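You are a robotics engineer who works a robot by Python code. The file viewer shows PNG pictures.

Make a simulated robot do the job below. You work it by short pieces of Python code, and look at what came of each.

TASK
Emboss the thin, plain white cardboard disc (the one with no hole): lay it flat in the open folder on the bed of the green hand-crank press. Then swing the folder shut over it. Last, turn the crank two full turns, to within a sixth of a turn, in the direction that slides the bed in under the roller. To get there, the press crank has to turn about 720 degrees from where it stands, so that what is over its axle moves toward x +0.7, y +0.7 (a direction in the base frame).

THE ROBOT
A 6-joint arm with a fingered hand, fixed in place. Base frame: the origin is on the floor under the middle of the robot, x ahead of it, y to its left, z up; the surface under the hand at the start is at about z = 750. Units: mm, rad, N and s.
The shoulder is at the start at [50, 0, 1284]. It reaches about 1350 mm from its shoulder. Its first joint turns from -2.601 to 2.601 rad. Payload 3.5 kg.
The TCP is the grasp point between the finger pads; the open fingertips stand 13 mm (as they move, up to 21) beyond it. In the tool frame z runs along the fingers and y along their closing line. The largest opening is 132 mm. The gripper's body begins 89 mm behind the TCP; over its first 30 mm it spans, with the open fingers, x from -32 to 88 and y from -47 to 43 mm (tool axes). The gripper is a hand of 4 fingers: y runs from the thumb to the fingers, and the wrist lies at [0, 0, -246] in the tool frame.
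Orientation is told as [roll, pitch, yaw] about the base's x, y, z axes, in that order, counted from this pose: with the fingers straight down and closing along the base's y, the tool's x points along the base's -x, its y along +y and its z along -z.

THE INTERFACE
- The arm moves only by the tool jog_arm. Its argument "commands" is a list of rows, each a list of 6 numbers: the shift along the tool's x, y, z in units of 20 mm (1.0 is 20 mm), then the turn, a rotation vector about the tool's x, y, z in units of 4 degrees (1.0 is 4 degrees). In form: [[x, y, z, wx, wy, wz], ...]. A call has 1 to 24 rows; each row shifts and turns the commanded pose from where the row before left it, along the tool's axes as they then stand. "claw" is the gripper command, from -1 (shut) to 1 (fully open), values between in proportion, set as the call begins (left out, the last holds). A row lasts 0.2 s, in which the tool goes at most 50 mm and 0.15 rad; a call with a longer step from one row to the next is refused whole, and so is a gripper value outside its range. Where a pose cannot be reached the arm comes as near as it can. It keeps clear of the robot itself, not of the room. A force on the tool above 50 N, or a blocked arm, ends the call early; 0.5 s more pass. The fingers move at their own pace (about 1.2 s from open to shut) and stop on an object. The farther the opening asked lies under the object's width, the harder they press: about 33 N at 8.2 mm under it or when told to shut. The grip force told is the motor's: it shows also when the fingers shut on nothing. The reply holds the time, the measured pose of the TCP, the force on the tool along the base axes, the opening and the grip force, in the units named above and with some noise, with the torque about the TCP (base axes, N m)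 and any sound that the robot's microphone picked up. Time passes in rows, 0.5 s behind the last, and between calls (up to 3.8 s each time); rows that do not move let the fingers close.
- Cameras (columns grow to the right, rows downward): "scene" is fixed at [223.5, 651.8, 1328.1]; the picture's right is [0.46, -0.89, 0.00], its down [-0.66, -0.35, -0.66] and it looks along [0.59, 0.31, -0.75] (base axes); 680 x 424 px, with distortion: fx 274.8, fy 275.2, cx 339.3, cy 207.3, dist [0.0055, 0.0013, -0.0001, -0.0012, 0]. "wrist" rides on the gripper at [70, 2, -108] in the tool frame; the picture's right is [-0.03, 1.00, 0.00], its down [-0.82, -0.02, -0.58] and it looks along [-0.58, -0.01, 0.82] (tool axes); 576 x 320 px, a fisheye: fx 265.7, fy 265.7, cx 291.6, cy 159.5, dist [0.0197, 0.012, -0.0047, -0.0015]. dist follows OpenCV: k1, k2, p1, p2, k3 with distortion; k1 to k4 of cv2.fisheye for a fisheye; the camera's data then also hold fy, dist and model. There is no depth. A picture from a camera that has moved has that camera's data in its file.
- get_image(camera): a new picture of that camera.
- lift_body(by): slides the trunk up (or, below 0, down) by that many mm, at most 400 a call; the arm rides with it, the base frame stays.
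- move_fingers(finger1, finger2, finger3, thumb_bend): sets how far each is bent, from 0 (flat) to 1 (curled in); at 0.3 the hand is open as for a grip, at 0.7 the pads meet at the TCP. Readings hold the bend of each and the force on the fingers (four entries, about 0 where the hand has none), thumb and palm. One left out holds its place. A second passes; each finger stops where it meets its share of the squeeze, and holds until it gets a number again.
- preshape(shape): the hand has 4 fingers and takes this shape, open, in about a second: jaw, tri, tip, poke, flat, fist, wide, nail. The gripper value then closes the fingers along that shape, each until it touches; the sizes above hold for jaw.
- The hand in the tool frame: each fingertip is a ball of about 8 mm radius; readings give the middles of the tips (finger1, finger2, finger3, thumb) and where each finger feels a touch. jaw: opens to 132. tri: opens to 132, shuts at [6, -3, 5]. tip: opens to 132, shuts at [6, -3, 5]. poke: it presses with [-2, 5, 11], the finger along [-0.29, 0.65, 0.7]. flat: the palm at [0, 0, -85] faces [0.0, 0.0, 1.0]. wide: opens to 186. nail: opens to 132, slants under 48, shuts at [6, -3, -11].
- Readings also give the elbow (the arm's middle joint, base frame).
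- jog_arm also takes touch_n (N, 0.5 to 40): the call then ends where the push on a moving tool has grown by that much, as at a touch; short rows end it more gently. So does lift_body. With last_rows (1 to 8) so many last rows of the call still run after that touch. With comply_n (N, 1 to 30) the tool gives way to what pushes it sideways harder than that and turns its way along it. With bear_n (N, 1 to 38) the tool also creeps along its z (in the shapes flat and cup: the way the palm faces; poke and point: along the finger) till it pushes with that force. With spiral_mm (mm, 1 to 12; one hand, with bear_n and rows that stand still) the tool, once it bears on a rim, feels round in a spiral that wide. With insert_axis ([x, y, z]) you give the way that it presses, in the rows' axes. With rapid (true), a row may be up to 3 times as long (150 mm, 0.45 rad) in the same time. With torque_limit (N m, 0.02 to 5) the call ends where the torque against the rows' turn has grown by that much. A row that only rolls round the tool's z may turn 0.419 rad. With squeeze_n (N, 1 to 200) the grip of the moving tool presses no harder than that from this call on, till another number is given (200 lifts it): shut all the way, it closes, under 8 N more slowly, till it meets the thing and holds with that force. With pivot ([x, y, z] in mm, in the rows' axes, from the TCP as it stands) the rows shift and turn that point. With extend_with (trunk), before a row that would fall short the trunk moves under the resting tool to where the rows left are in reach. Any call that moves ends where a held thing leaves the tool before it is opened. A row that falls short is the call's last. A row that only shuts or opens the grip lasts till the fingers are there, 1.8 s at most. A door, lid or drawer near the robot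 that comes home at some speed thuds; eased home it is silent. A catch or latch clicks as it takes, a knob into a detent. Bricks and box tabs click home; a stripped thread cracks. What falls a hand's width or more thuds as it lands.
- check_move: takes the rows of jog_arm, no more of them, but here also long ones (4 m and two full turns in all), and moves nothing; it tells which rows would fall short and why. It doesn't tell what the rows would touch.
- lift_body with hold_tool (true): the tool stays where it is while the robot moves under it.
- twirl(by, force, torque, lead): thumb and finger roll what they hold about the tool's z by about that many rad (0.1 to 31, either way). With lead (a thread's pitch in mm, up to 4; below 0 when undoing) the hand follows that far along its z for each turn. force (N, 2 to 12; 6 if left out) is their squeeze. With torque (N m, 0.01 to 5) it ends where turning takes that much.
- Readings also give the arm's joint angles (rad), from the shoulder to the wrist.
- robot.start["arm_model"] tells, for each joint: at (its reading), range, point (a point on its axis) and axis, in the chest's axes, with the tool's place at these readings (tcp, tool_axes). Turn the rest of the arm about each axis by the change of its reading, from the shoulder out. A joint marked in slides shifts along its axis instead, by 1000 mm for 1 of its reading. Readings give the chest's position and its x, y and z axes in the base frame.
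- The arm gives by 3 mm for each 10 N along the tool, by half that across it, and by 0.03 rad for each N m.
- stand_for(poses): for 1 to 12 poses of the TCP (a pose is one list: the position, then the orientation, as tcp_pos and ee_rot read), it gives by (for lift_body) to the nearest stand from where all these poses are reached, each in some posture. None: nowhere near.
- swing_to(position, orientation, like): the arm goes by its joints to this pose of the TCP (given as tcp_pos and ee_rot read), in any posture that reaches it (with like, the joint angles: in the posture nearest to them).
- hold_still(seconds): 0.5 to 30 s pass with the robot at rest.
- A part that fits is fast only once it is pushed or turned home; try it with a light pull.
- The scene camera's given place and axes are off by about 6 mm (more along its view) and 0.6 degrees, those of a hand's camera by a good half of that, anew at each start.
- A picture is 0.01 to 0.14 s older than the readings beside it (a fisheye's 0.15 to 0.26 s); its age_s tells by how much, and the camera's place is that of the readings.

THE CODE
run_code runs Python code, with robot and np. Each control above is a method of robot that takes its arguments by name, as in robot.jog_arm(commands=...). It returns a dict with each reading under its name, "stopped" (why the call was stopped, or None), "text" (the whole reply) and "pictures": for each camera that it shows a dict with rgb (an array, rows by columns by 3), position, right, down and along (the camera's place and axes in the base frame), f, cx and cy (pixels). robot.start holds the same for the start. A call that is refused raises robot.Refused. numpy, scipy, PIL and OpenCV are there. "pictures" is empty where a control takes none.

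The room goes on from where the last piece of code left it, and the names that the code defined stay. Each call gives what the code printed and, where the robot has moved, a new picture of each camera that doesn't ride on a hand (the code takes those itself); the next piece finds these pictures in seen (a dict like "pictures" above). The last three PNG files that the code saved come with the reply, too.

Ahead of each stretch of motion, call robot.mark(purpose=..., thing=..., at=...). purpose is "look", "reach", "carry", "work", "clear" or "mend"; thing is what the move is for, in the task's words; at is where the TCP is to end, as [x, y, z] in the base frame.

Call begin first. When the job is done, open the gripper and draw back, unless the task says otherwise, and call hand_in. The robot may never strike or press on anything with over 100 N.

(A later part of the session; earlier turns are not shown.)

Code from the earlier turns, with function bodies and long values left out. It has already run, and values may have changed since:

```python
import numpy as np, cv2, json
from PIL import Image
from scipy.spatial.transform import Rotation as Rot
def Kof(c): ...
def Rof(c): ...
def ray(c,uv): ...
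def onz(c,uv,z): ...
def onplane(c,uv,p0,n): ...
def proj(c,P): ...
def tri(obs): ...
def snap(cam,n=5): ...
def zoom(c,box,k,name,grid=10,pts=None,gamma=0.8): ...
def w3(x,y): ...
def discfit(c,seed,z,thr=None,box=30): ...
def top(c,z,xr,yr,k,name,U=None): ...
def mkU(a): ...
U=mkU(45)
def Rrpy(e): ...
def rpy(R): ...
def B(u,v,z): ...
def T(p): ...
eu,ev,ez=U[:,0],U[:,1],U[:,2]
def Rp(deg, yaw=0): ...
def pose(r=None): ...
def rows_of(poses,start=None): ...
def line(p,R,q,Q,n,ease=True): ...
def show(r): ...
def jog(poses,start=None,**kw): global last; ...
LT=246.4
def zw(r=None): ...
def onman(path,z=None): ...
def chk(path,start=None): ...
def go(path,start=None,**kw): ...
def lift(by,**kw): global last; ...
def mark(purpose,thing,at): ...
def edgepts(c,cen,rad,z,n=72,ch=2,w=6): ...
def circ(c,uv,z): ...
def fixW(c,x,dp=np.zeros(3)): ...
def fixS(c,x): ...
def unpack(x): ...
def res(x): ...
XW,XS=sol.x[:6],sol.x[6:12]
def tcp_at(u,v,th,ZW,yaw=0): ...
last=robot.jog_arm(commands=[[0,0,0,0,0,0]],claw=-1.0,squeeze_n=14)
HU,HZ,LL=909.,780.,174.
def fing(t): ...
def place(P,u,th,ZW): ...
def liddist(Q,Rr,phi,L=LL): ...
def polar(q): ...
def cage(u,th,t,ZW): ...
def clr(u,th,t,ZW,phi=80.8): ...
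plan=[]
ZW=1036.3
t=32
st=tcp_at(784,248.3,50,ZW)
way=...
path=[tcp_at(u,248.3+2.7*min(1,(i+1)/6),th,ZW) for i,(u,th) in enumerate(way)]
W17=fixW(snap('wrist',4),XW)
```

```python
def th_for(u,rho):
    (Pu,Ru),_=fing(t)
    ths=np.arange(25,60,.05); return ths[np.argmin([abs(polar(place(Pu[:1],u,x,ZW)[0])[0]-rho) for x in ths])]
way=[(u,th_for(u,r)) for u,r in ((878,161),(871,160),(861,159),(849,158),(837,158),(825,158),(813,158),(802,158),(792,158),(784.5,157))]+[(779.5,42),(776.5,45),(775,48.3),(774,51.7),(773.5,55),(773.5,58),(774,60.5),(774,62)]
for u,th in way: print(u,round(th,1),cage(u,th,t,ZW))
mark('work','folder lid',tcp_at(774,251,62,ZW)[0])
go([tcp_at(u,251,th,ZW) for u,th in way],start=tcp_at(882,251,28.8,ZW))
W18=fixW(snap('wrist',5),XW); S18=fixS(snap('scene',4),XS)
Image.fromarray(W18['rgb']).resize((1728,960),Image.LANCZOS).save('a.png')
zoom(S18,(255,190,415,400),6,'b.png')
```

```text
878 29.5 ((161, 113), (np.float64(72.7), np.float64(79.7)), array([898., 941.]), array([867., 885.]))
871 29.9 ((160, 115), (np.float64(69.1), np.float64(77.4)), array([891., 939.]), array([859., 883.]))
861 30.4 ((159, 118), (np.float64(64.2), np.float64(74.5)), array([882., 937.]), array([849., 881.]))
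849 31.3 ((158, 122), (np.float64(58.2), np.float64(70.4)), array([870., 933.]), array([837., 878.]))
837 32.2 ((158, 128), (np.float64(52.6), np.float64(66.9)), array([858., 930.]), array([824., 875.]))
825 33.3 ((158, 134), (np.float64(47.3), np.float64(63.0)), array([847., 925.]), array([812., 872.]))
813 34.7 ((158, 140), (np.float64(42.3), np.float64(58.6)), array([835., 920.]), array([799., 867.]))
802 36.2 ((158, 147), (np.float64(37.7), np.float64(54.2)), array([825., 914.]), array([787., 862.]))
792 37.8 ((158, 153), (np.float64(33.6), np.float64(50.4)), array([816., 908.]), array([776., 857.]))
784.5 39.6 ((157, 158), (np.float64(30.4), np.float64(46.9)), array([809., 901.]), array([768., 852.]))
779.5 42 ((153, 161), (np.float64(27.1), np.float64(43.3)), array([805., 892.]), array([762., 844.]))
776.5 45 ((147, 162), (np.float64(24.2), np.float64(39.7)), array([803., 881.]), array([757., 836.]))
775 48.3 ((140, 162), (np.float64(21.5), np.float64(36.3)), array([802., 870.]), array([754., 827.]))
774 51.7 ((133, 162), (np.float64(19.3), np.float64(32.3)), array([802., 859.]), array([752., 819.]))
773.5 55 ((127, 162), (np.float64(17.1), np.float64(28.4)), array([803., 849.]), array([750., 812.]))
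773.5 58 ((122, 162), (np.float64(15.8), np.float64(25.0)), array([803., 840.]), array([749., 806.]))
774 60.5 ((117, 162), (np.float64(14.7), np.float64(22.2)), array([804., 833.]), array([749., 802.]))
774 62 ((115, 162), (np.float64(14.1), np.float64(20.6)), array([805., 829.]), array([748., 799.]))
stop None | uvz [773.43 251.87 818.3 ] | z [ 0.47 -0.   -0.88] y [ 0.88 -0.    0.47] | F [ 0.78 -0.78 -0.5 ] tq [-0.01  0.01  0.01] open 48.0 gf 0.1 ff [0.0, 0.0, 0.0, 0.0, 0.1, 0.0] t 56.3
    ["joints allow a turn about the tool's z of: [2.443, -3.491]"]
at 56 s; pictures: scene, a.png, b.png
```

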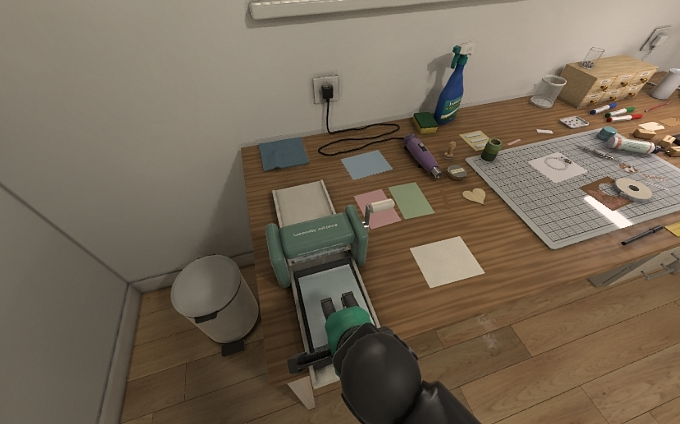

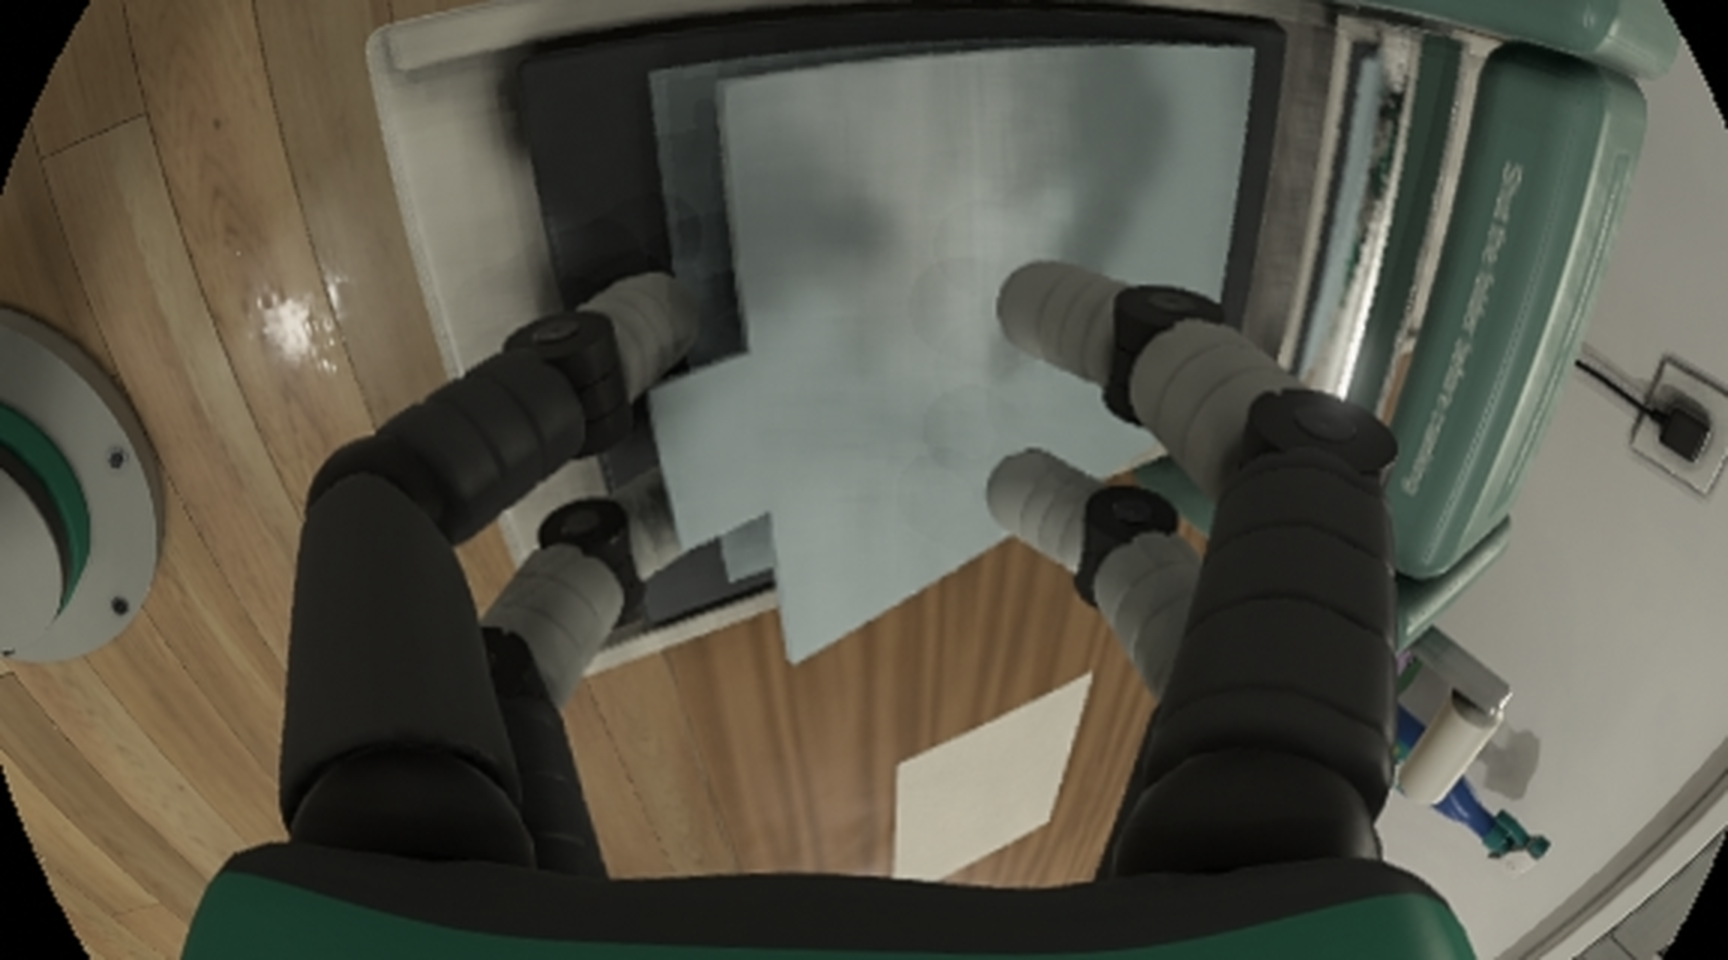

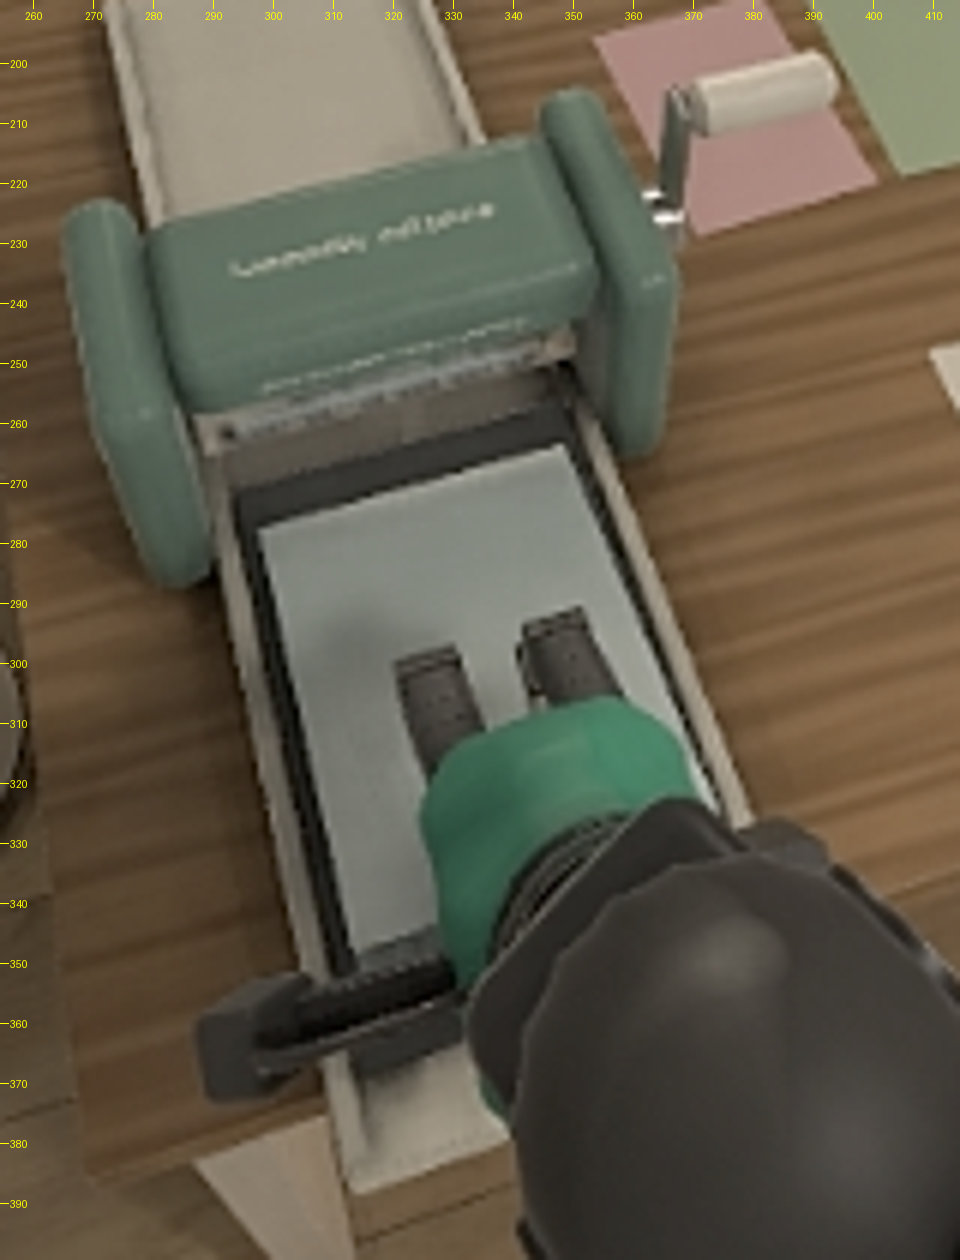

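```python
q=T(onplane(W18,w3(720,83),B(0,308.5,0),ev)[0]); print('lid corner',q,polar(q[[0,2]]))
way=[(772.5,63.3),(769.5,65),(766,66.6),(762,68),(758,68.7),(754,69),(750,69),(746.5,69),(744,69)]
for u,th in way: print(u,th,cage(u,th,t,ZW))
mark('work','folder lid',tcp_at(744,251,69,ZW)[0])
go([tcp_at(u,251,th,ZW) for u,th in way],start=tcp_at(774,251,62,ZW))
W19=fixW(snap('wrist',6),XW); S19=fixS(snap('scene',6),XS)
Image.fromarray(W19['rgb']).resize((1728,960),Image.LANCZOS).save('a.png')
zoom(S19,(340,190,410,270),14,'b.png',grid=5)
zoom(W19,(440,170,540,290),10,'c.png',grid=5)
```

```text
lid corner [757.43 308.5  815.38] (np.float64(155.63943515233578), np.float64(13.13808865273708))
772.5 63.3 ((115, 164), (np.float64(13.3), np.float64(18.8)), array([803., 826.]), array([746., 797.]))
769.5 65 ((116, 167), (np.float64(11.6), np.float64(16.4)), array([801., 822.]), array([743., 795.]))
766 66.6 ((118, 171), (np.float64(10.1), np.float64(14.3)), array([797., 818.]), array([739., 793.]))
762 68 ((121, 175), (np.float64(7.9), np.float64(12.4)), array([794., 815.]), array([734., 791.]))
758 68.7 ((124, 179), (np.float64(6.1), np.float64(11.3)), array([790., 814.]), array([730., 790.]))
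754 69 ((128, 183), (np.float64(3.2), np.float64(10.7)), array([786., 813.]), array([726., 790.]))
750 69 ((132, 187), (np.float64(3.1), np.float64(10.3)), array([782., 813.]), array([722., 790.]))
746.5 69 ((135, 191), (np.float64(3.0), np.float64(10.0)), array([778., 813.]), array([718., 790.]))
744 69 ((137, 193), (np.float64(3.0), np.float64(10.0)), array([776., 813.]), array([716., 790.]))
stop None | uvz [744.72 253.14 806.7 ] | z [ 0.36  0.   -0.93] y [ 0.93 -0.    0.36] | F [-0.49 -0.35 -0.1 ] tq [-0.01  0.05 -0.03] open 48.0 gf 0.0 ff [0.0, 0.1, 0.0, 0.0, 0.1, 0.0] t 58.4
    ["joints allow a turn about the tool's z of: [2.443, -3.316]"]
at 58 s; pictures: scene, a.png, b.png, c.png
```

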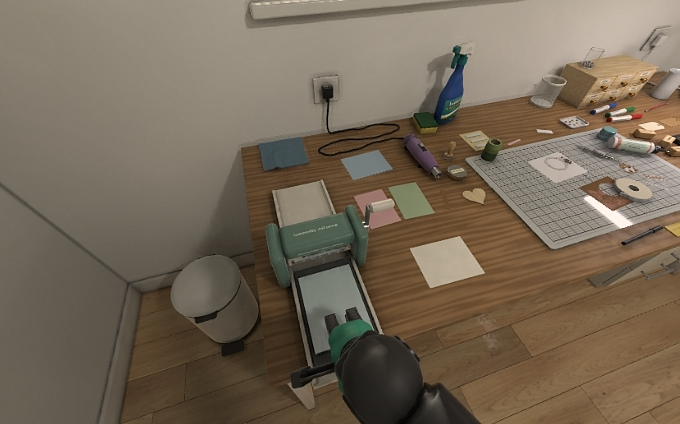

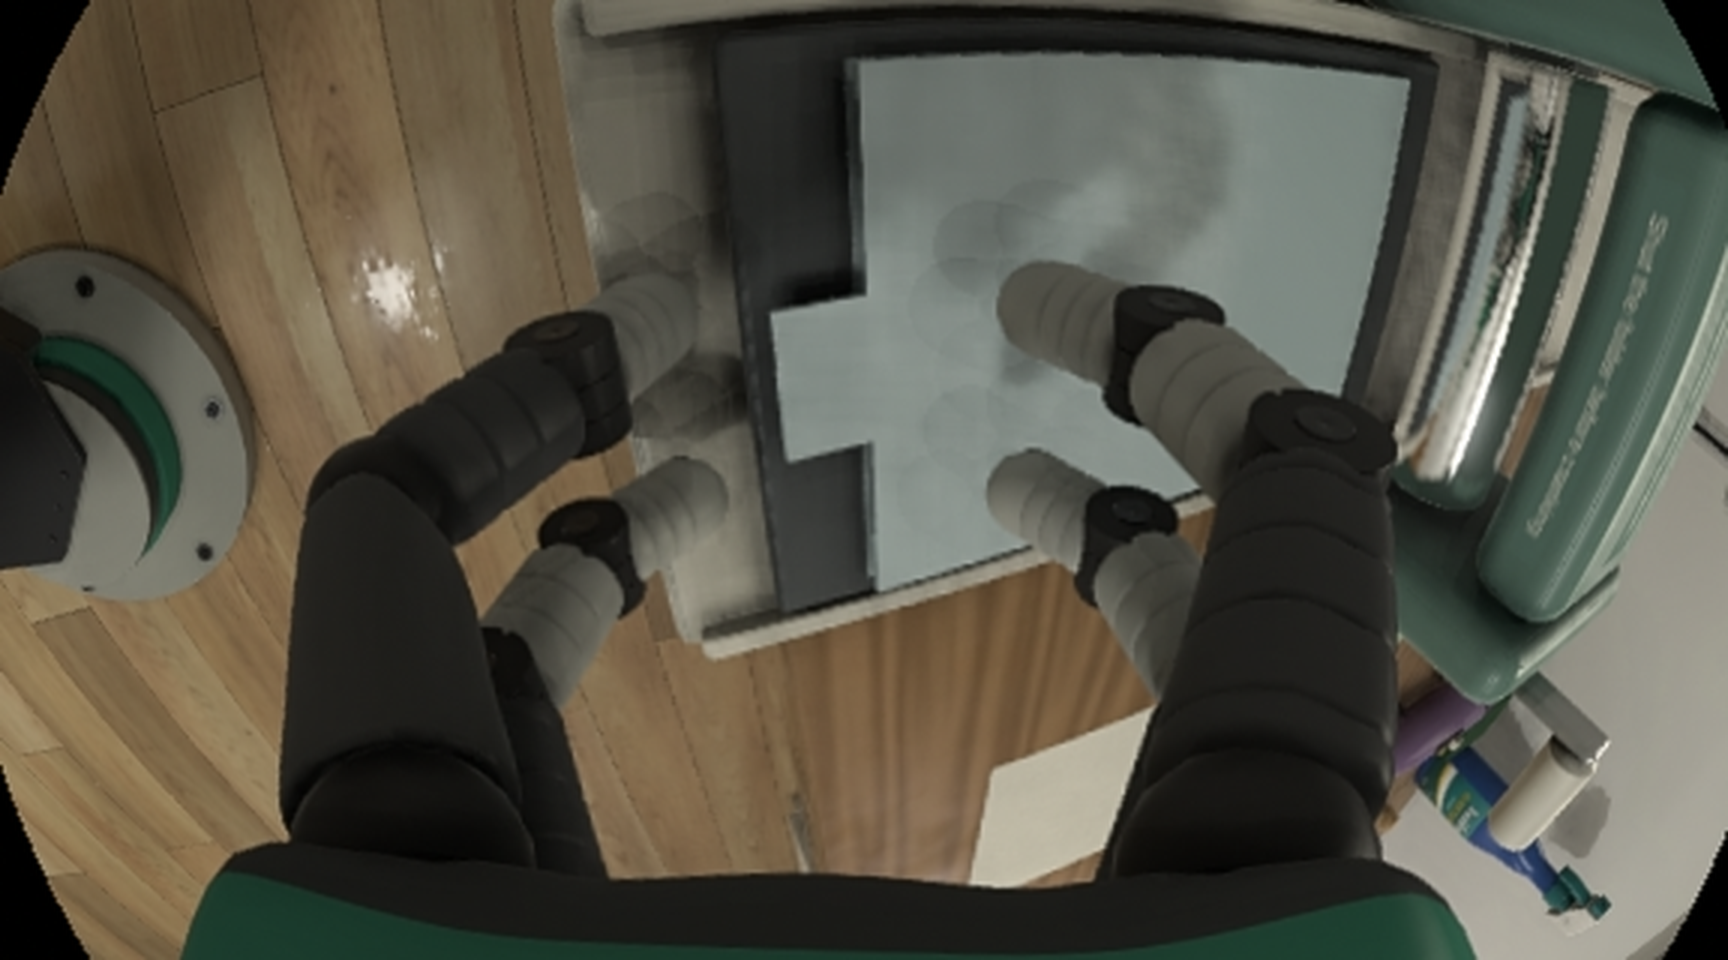

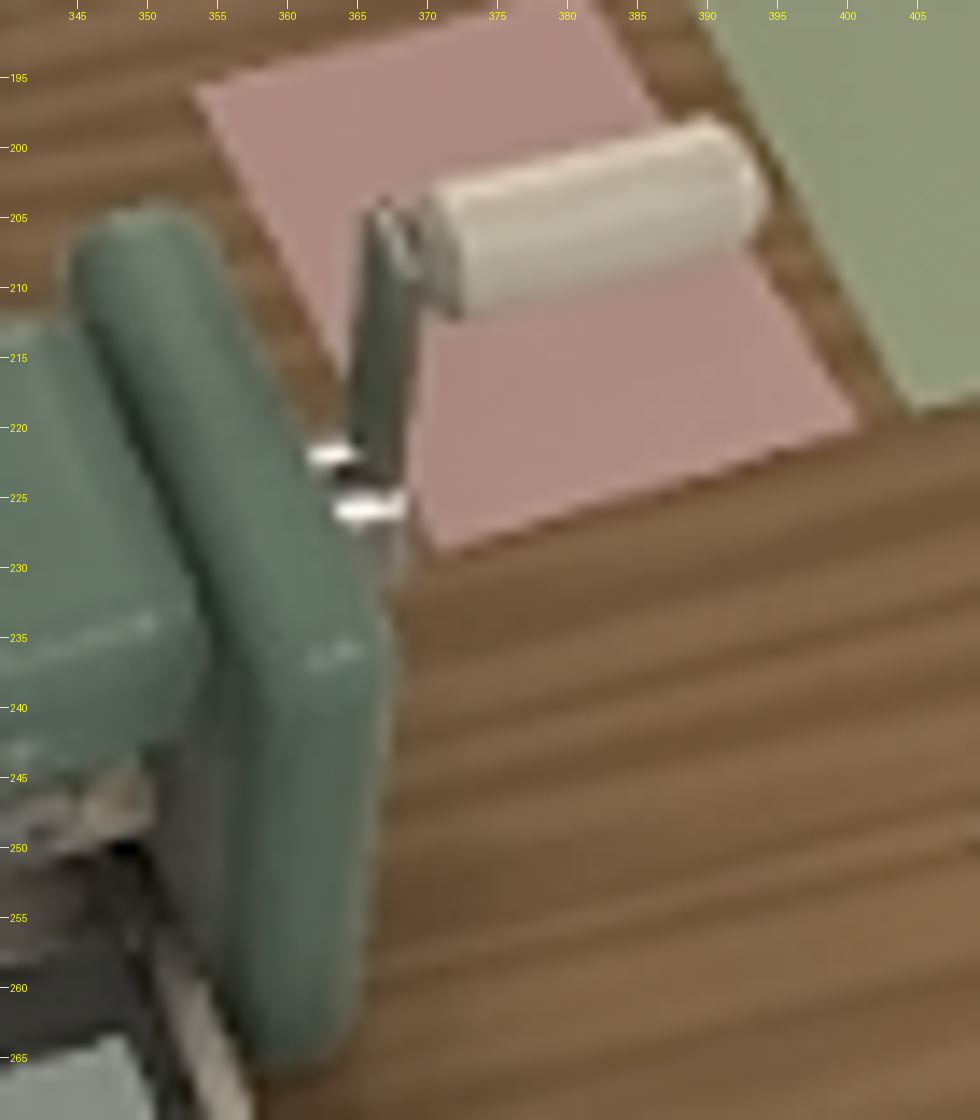

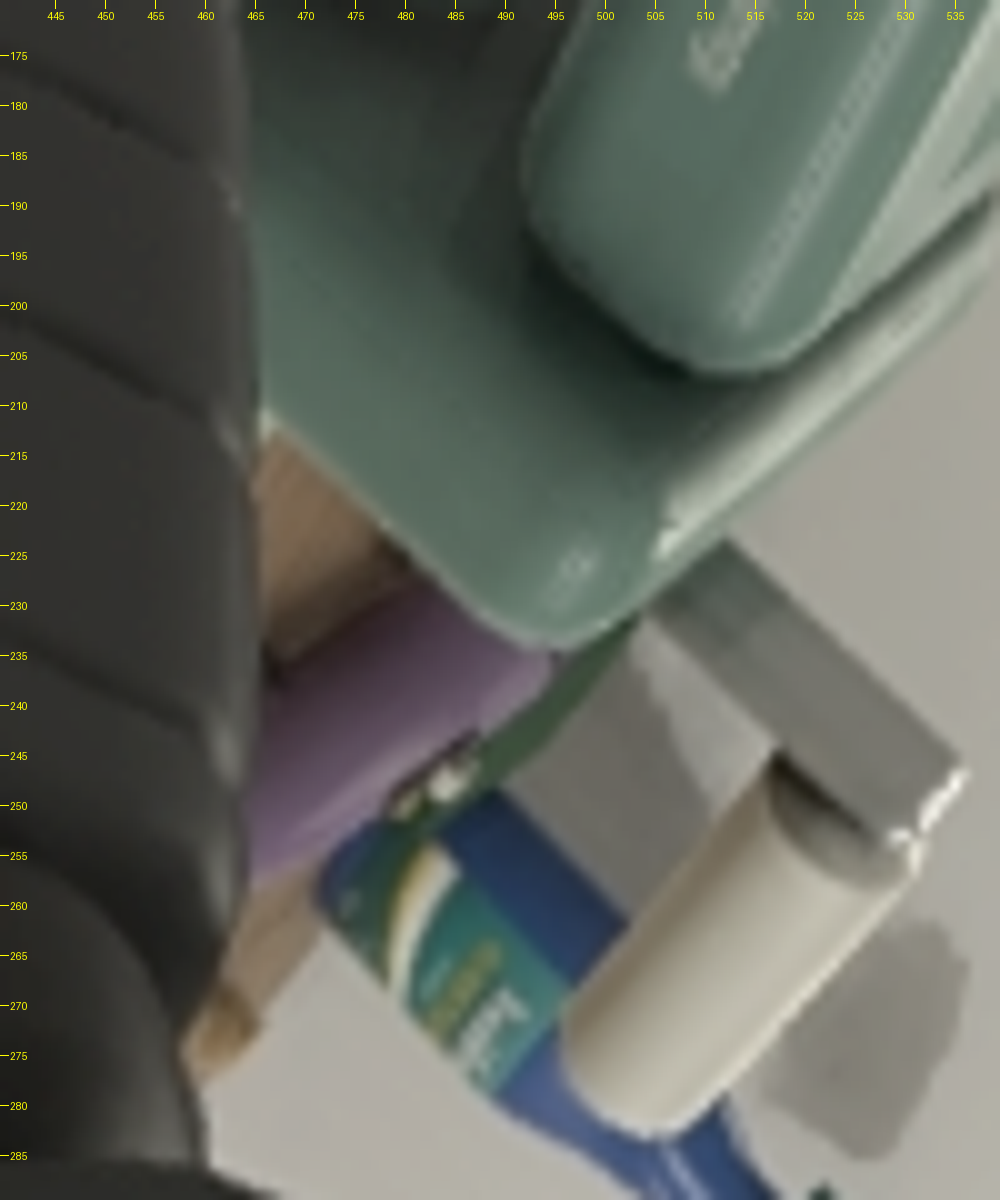

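```python
q=T(onplane(W19,w3(858,60),B(0,308.5,0),ev)[0]); print('lid corner',q)
print('lid corner tri',tri([(W19,w3(858,60)),(S19,(314.8,354.3))]))
for k,o in {'inner':[(S19,(371,207.3)),(W19,(523.5,251)),(W18,w3(1477,705))],'outer':[(S19,(391.5,202.3)),(W19,(503.7,275)),(W18,w3(1424,785))],
  'arm top':[(S19,(367.7,206)),(W19,(533,250)),(W18,w3(1503,699))]}.items():
    Xx,e=tri(o); print(k,T(Xx),e)
print('side plate feet',T(onz(S19,[(360,266),(283,287)],750)))
for v in (120,125,130,135,140,145): print('hub',v,T(onplane(S19,(366.5,226.5),B(0,v,0),ev)[0]))
zoom(W18,(440,170,540,290),10,'c.png',grid=5)
zoom(W19,(440,0,576,200),6,'a.png',grid=10)
```

```text
lid corner [750.63 308.5  797.64]
lid corner tri (array([311.72, 748.54, 800.47]), [np.float64(0.1), np.float64(0.1)])
inner [957.89 130.63 900.96] [np.float64(0.7), np.float64(1.6), np.float64(1.2)]
outer [958.11  85.43 902.01] [np.float64(0.3), np.float64(0.6), np.float64(0.6)]
arm top [958.32 139.01 907.72] [np.float64(0.0), np.float64(1.6), np.float64(1.6)]
side plate feet [[914.26 162.73 750.  ]
 [915.84 345.07 750.  ]]
hub 120 [991.41 120.   790.09]
hub 125 [981.25 125.   804.72]
hub 130 [971.09 130.   819.36]
hub 135 [960.93 135.   833.99]
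hub 140 [950.77 140.   848.63]
hub 145 [940.61 145.   863.27]
at 58 s; pictures: c.png, a.png
```

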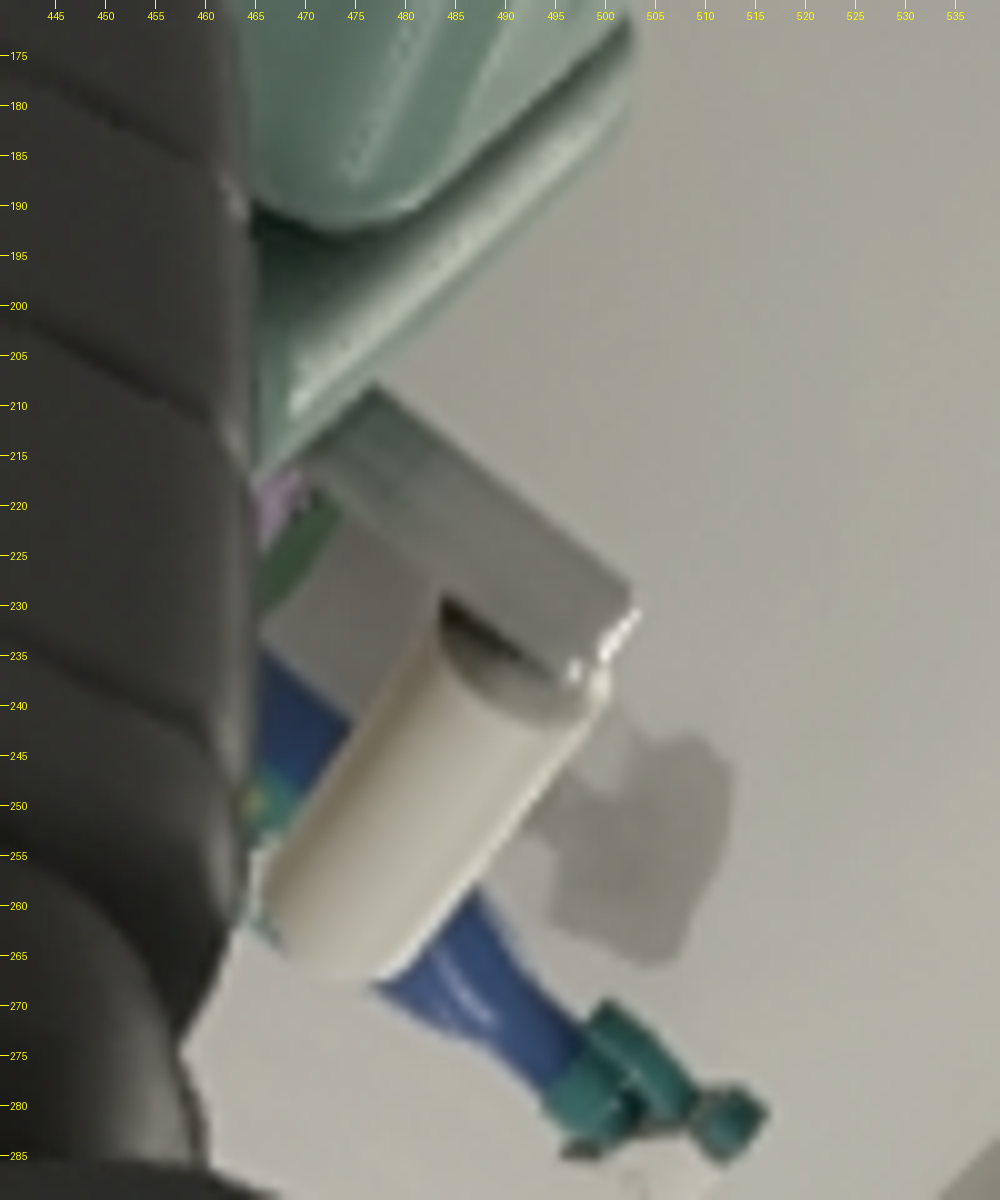

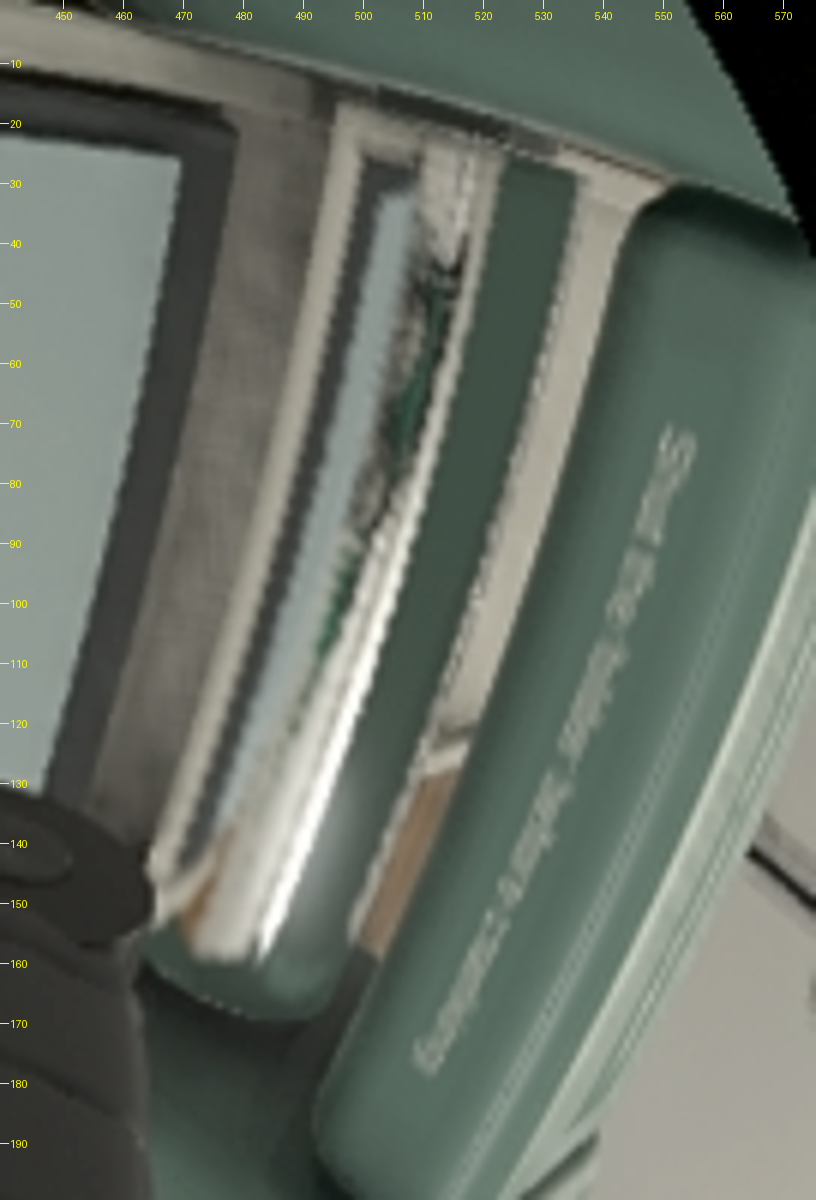

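```python
print('lid right corner',T(onplane(W19,w3(877,590),B(0,193.5,0),ev)[0]),'tab',T(onplane(W19,w3(788,463),B(0,235.3,0),ev)[0]))
def rolled(u,v,th,roll,ZW):
    p,R=tcp_at(u,v,th,ZW); return p,R@Rot.from_rotvec([0,0,np.radians(roll)]).as_matrix()
from scipy.interpolate import PchipInterpolator as PC
ZW=1036.3
k=[0,3,8,16,24]
fu=PC(k,[744,748,778,845,900]); fv=PC(k,[251,246,195,112,91]); fth=PC(k,[69,55,40,27,21]); fr=PC(k,[0,-8,-47,-114,-180])
path1=[rolled(fu(i),fv(i),fth(i),fr(i),ZW) for i in range(1,25)]
st=tcp_at(744,251,69,ZW)
rw=np.array(rows_of(path1,st)); print(np.linalg.norm(rw[:,3:],axis=1)*np.radians(4)); print(np.linalg.norm(rw[:,:3],axis=1)*20)
print(chk(path1,st))
boxes=[((709,1200),(175,327),(750,786)),((912,1005),(148,360),(750,882)),((945,971),(84,143),(830,913)),((741,1500),(-900,400),(700,752))]
def handpts(t):
    (Pu,Ru),(Pl,Rl)=fing(t); P=np.r_[Pu,Pl]; Rr=np.r_[Ru,Rl]
    Q=np.r_[np.c_[np.full(len(P),18),P],np.c_[np.full(len(P),-18),P]]; Rr=np.r_[Rr,Rr]
    ex=[[70,2,-108],[50,0,-112]]+[[x,y,z] for x in(-15,15) for y in(-27,27) for z in(-105,-125)]+[[0,0,z] for z in(-160,-200,-246)]
    return np.r_[Q,ex],np.r_[Rr,[27,15],[22]*8,[45,50,60]]
def clear(p,R,t,bx=boxes):
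    Q,Rr=handpts(t); Q=(p+Q@R.T)@U; o=[]
    for b in bx:
        b=np.array(b,float); o.append((np.linalg.norm(np.maximum(0,np.maximum(b[:,0]-Q,Q-b[:,1])),axis=1)-Rr).min())
    return np.array(o).round()
for i,(p,R) in enumerate(path1): print(i,T(p).round(),clear(p,R,38))
```

```text
lid right corner [754.05 193.5  788.83] tab [735.99 235.3  791.11]
[0.09 0.1  0.1  0.11 0.14 0.16 0.17 0.16 0.15 0.15 0.15 0.15 0.15 0.15 0.15 0.15 0.15 0.15 0.15 0.14 0.14 0.14 0.14 0.14]
[ 8.91 10.   10.11 11.22 14.36 16.4  16.83 15.51 14.95 15.96 16.42 16.31 15.64 14.43 12.71 10.6   9.37  9.09  8.74  8.33  7.86  7.36  6.87  6.43]
every row is in reach
0 [745. 250. 815.] [ -1. 121. 178.  42.]
1 [746. 248. 825.] [  6. 121. 178.  47.]
2 [748. 246. 834.] [ 13. 120. 177.  52.]
3 [751. 241. 844.] [ 20. 117. 173.  57.]
4 [757. 231. 853.] [ 27. 112. 167.  62.]
5 [763. 219. 862.] [ 34. 107. 160.  69.]
6 [771. 206. 870.] [ 42. 103. 152.  76.]
7 [778. 195. 878.] [ 50.  99. 145.  84.]
8 [785. 184. 885.] [ 60.  96. 139.  93.]
9 [793. 172. 892.] [ 73.  93. 131. 102.]
10 [802. 160. 898.] [ 89.  89. 123. 111.]
11 [811. 147. 904.] [ 95.  85. 115. 121.]
12 [820. 136. 910.] [ 99.  80. 104. 131.]
13 [829. 126. 915.] [100.  76.  95. 133.]
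14 [837. 118. 920.] [102.  71.  87. 133.]
15 [845. 112. 924.] [105.  66.  81. 133.]
16 [852. 108. 928.] [108.  61.  77. 134.]
17 [860. 104. 932.] [112.  56.  74. 135.]
18 [867. 100. 936.] [116.  52.  71. 136.]
19 [874.  97. 939.] [122.  48.  67. 137.]
20 [881.  95. 942.] [127.  46.  62. 139.]
21 [887.  93. 944.] [127.  44.  56. 141.]
22 [894.  91. 946.] [128.  44.  51. 144.]
23 [900.  91. 948.] [130.  44.  46. 148.]
at 58 s; pictures: scene
```

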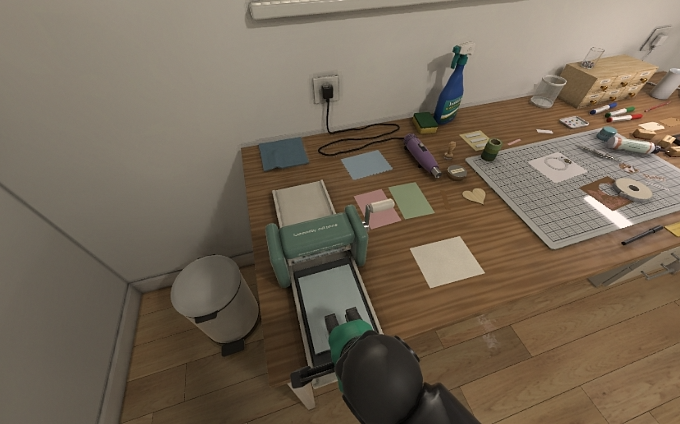

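```python
ss=np.linspace(0,24,961); dense=[rolled(fu(s),fv(s),fth(s),fr(s),ZW) for s in ss]
cum=np.r_[0,np.cumsum([Rot.from_matrix(a[1].T@b[1]).magnitude() for a,b in zip(dense,dense[1:])])]
w=np.r_[0.7,np.ones(22),0.7]; tg=np.cumsum(w)/w.sum()*cum[-1]
path1=[rolled(fu(s),fv(s),fth(s),fr(s),ZW) for s in np.interp(tg,cum,ss)]
rw=np.array(rows_of(path1,st)); print((np.linalg.norm(rw[:,3:],axis=1)*np.radians(4)).max())
mark('reach','crank handle',B(953,91,903))
go(path1,start=st,claw=-1+2*56/132)
print(last['joint angles'],last['chest position'])
W20=fixW(snap('wrist',6),XW)
lift(-44); print(last['chest position'])
W21=fixW(snap('wrist',6),XW); S21=fixS(snap('scene',6),XS)
Image.fromarray(W20['rgb']).resize((1728,960),Image.LANCZOS).save('a.png')
Image.fromarray(W21['rgb']).resize((1728,960),Image.LANCZOS).save('b.png')
```

```text
0.14401248574241596
stop None | uvz [900.22  91.29 948.1 ] | z [ 0.93  0.   -0.36] y [-0.36 -0.   -0.93] | F [ 0.57 -0.42  0.7 ] tq [-0.01 -0.01 -0.02] open 55.5 gf 0.0 ff [0.0, 0.0, 0.0, 0.1, 0.0, 0.0] t 63.6
    ["joints allow a turn about the tool's z of: [5.585, -0.349]"]
[-0.983, 0.0, 0.075, 0.091, -0.468, -0.415, -2.637] [1.5, -0.4, 1036.2]
stop None | uvz [900.01  90.51 902.9 ] | z [ 0.93  0.   -0.36] y [-0.36  0.   -0.93] | F [ 0.49 -0.92  0.2 ] tq [-0.05  0.02  0.01] open 55.5 gf 0.1 ff [0.0, 0.0, 0.0, 0.0, 0.0, 0.0] t 64.7
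[-0.6, -0.1, 994.0]
at 65 s; pictures: scene, a.png, b.png
```

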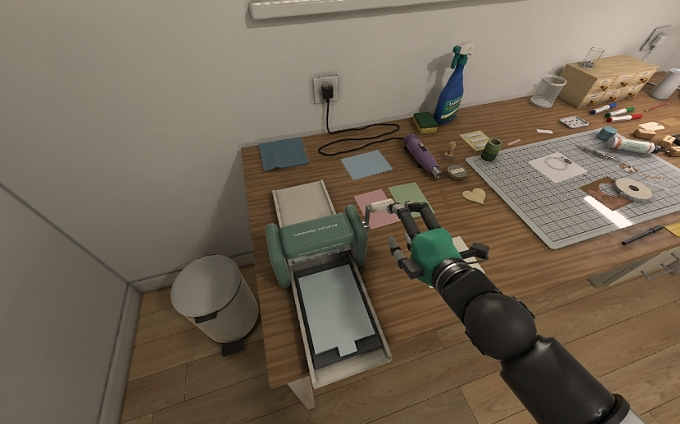

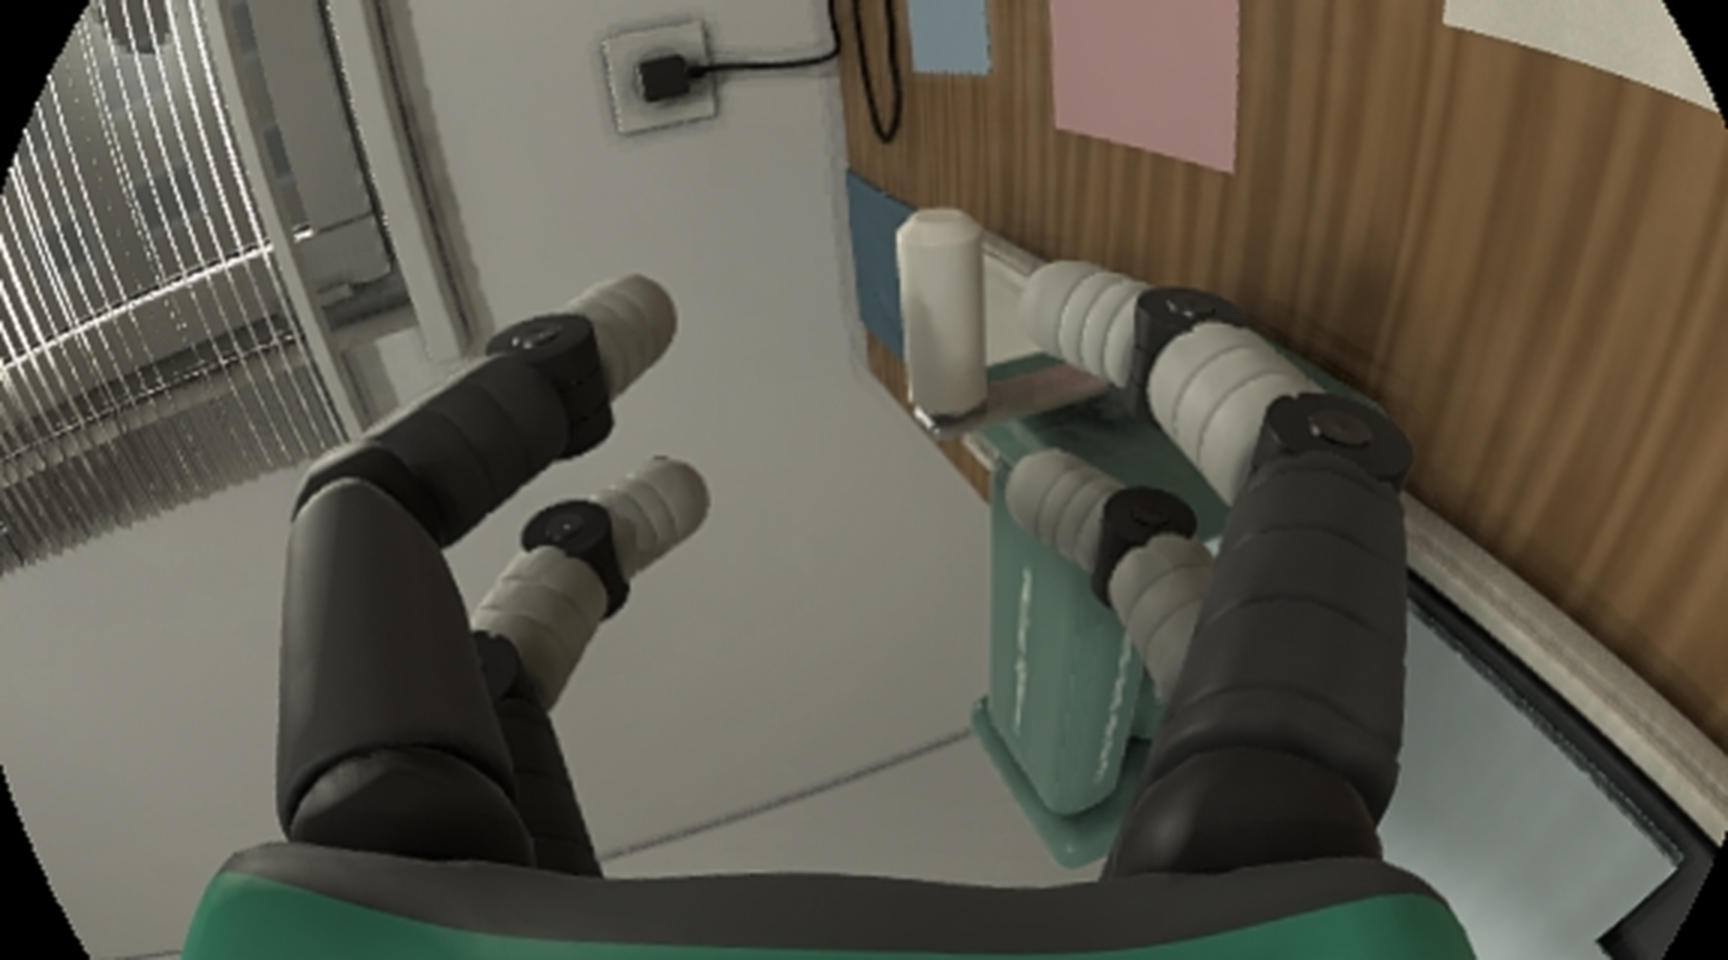

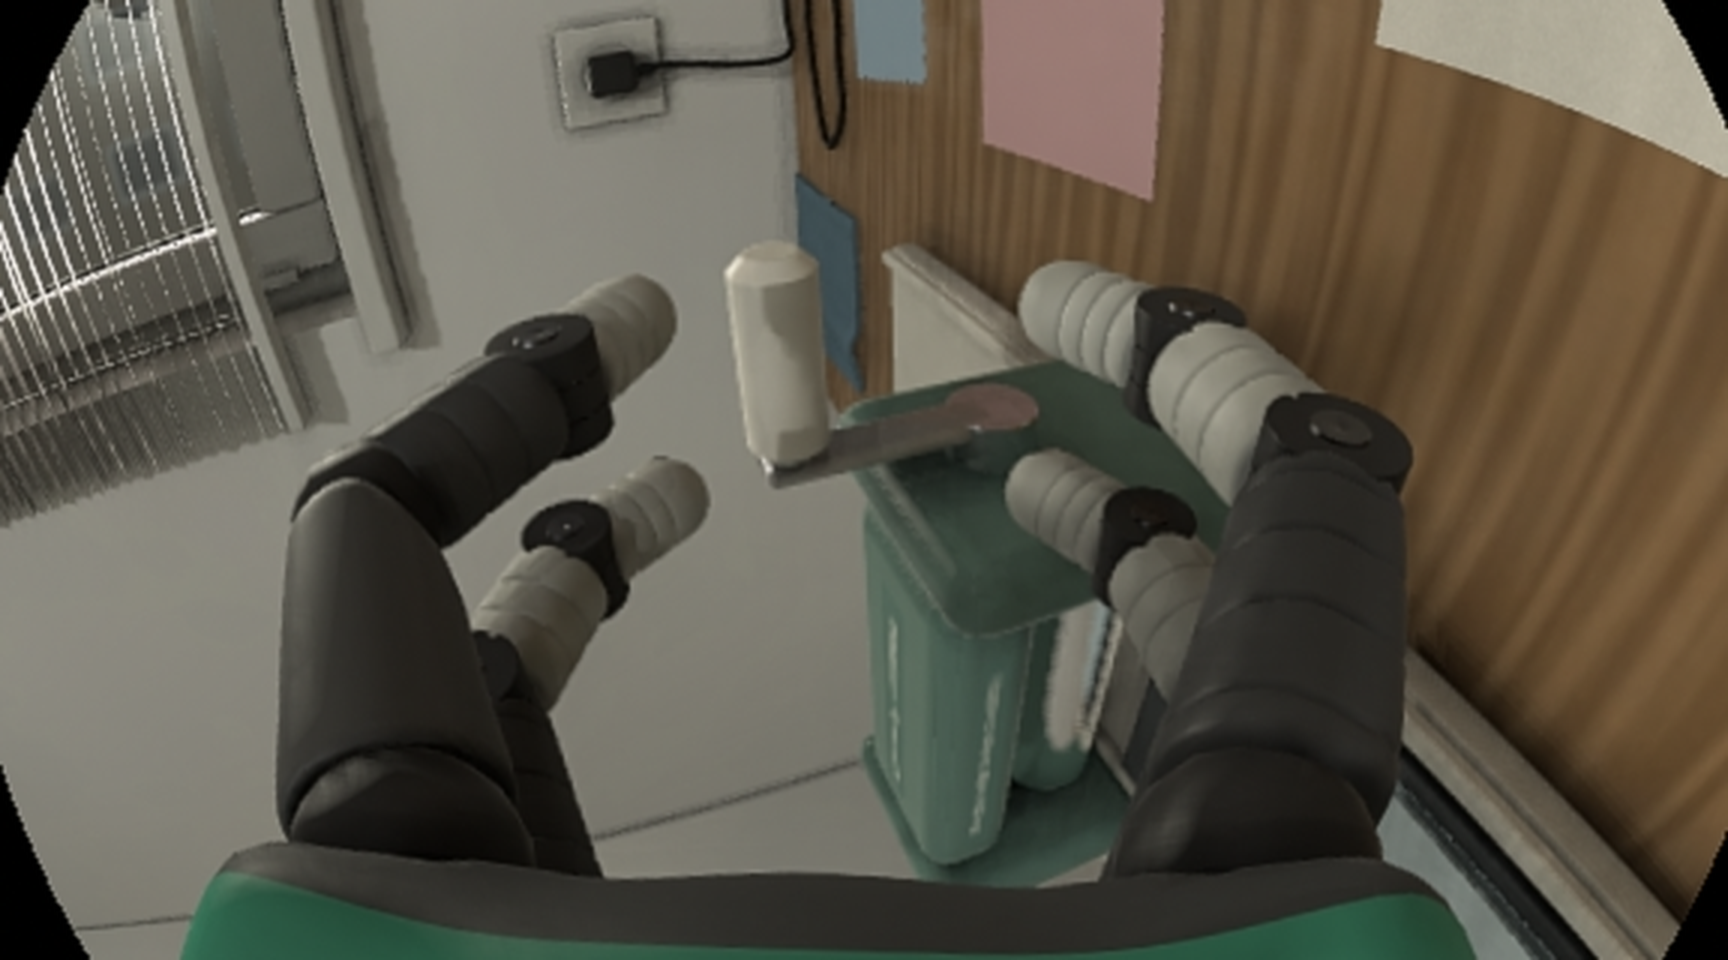

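```python
zoom(W21,(230,70,360,175),12,'a.png',grid=5)
zoom(W20,(280,60,390,160),12,'b.png',grid=5)
zoom(S21,(280,240,400,395),9,'c.png',grid=10)
```

```text
at 65 s; pictures: a.png, b.png, c.png
```

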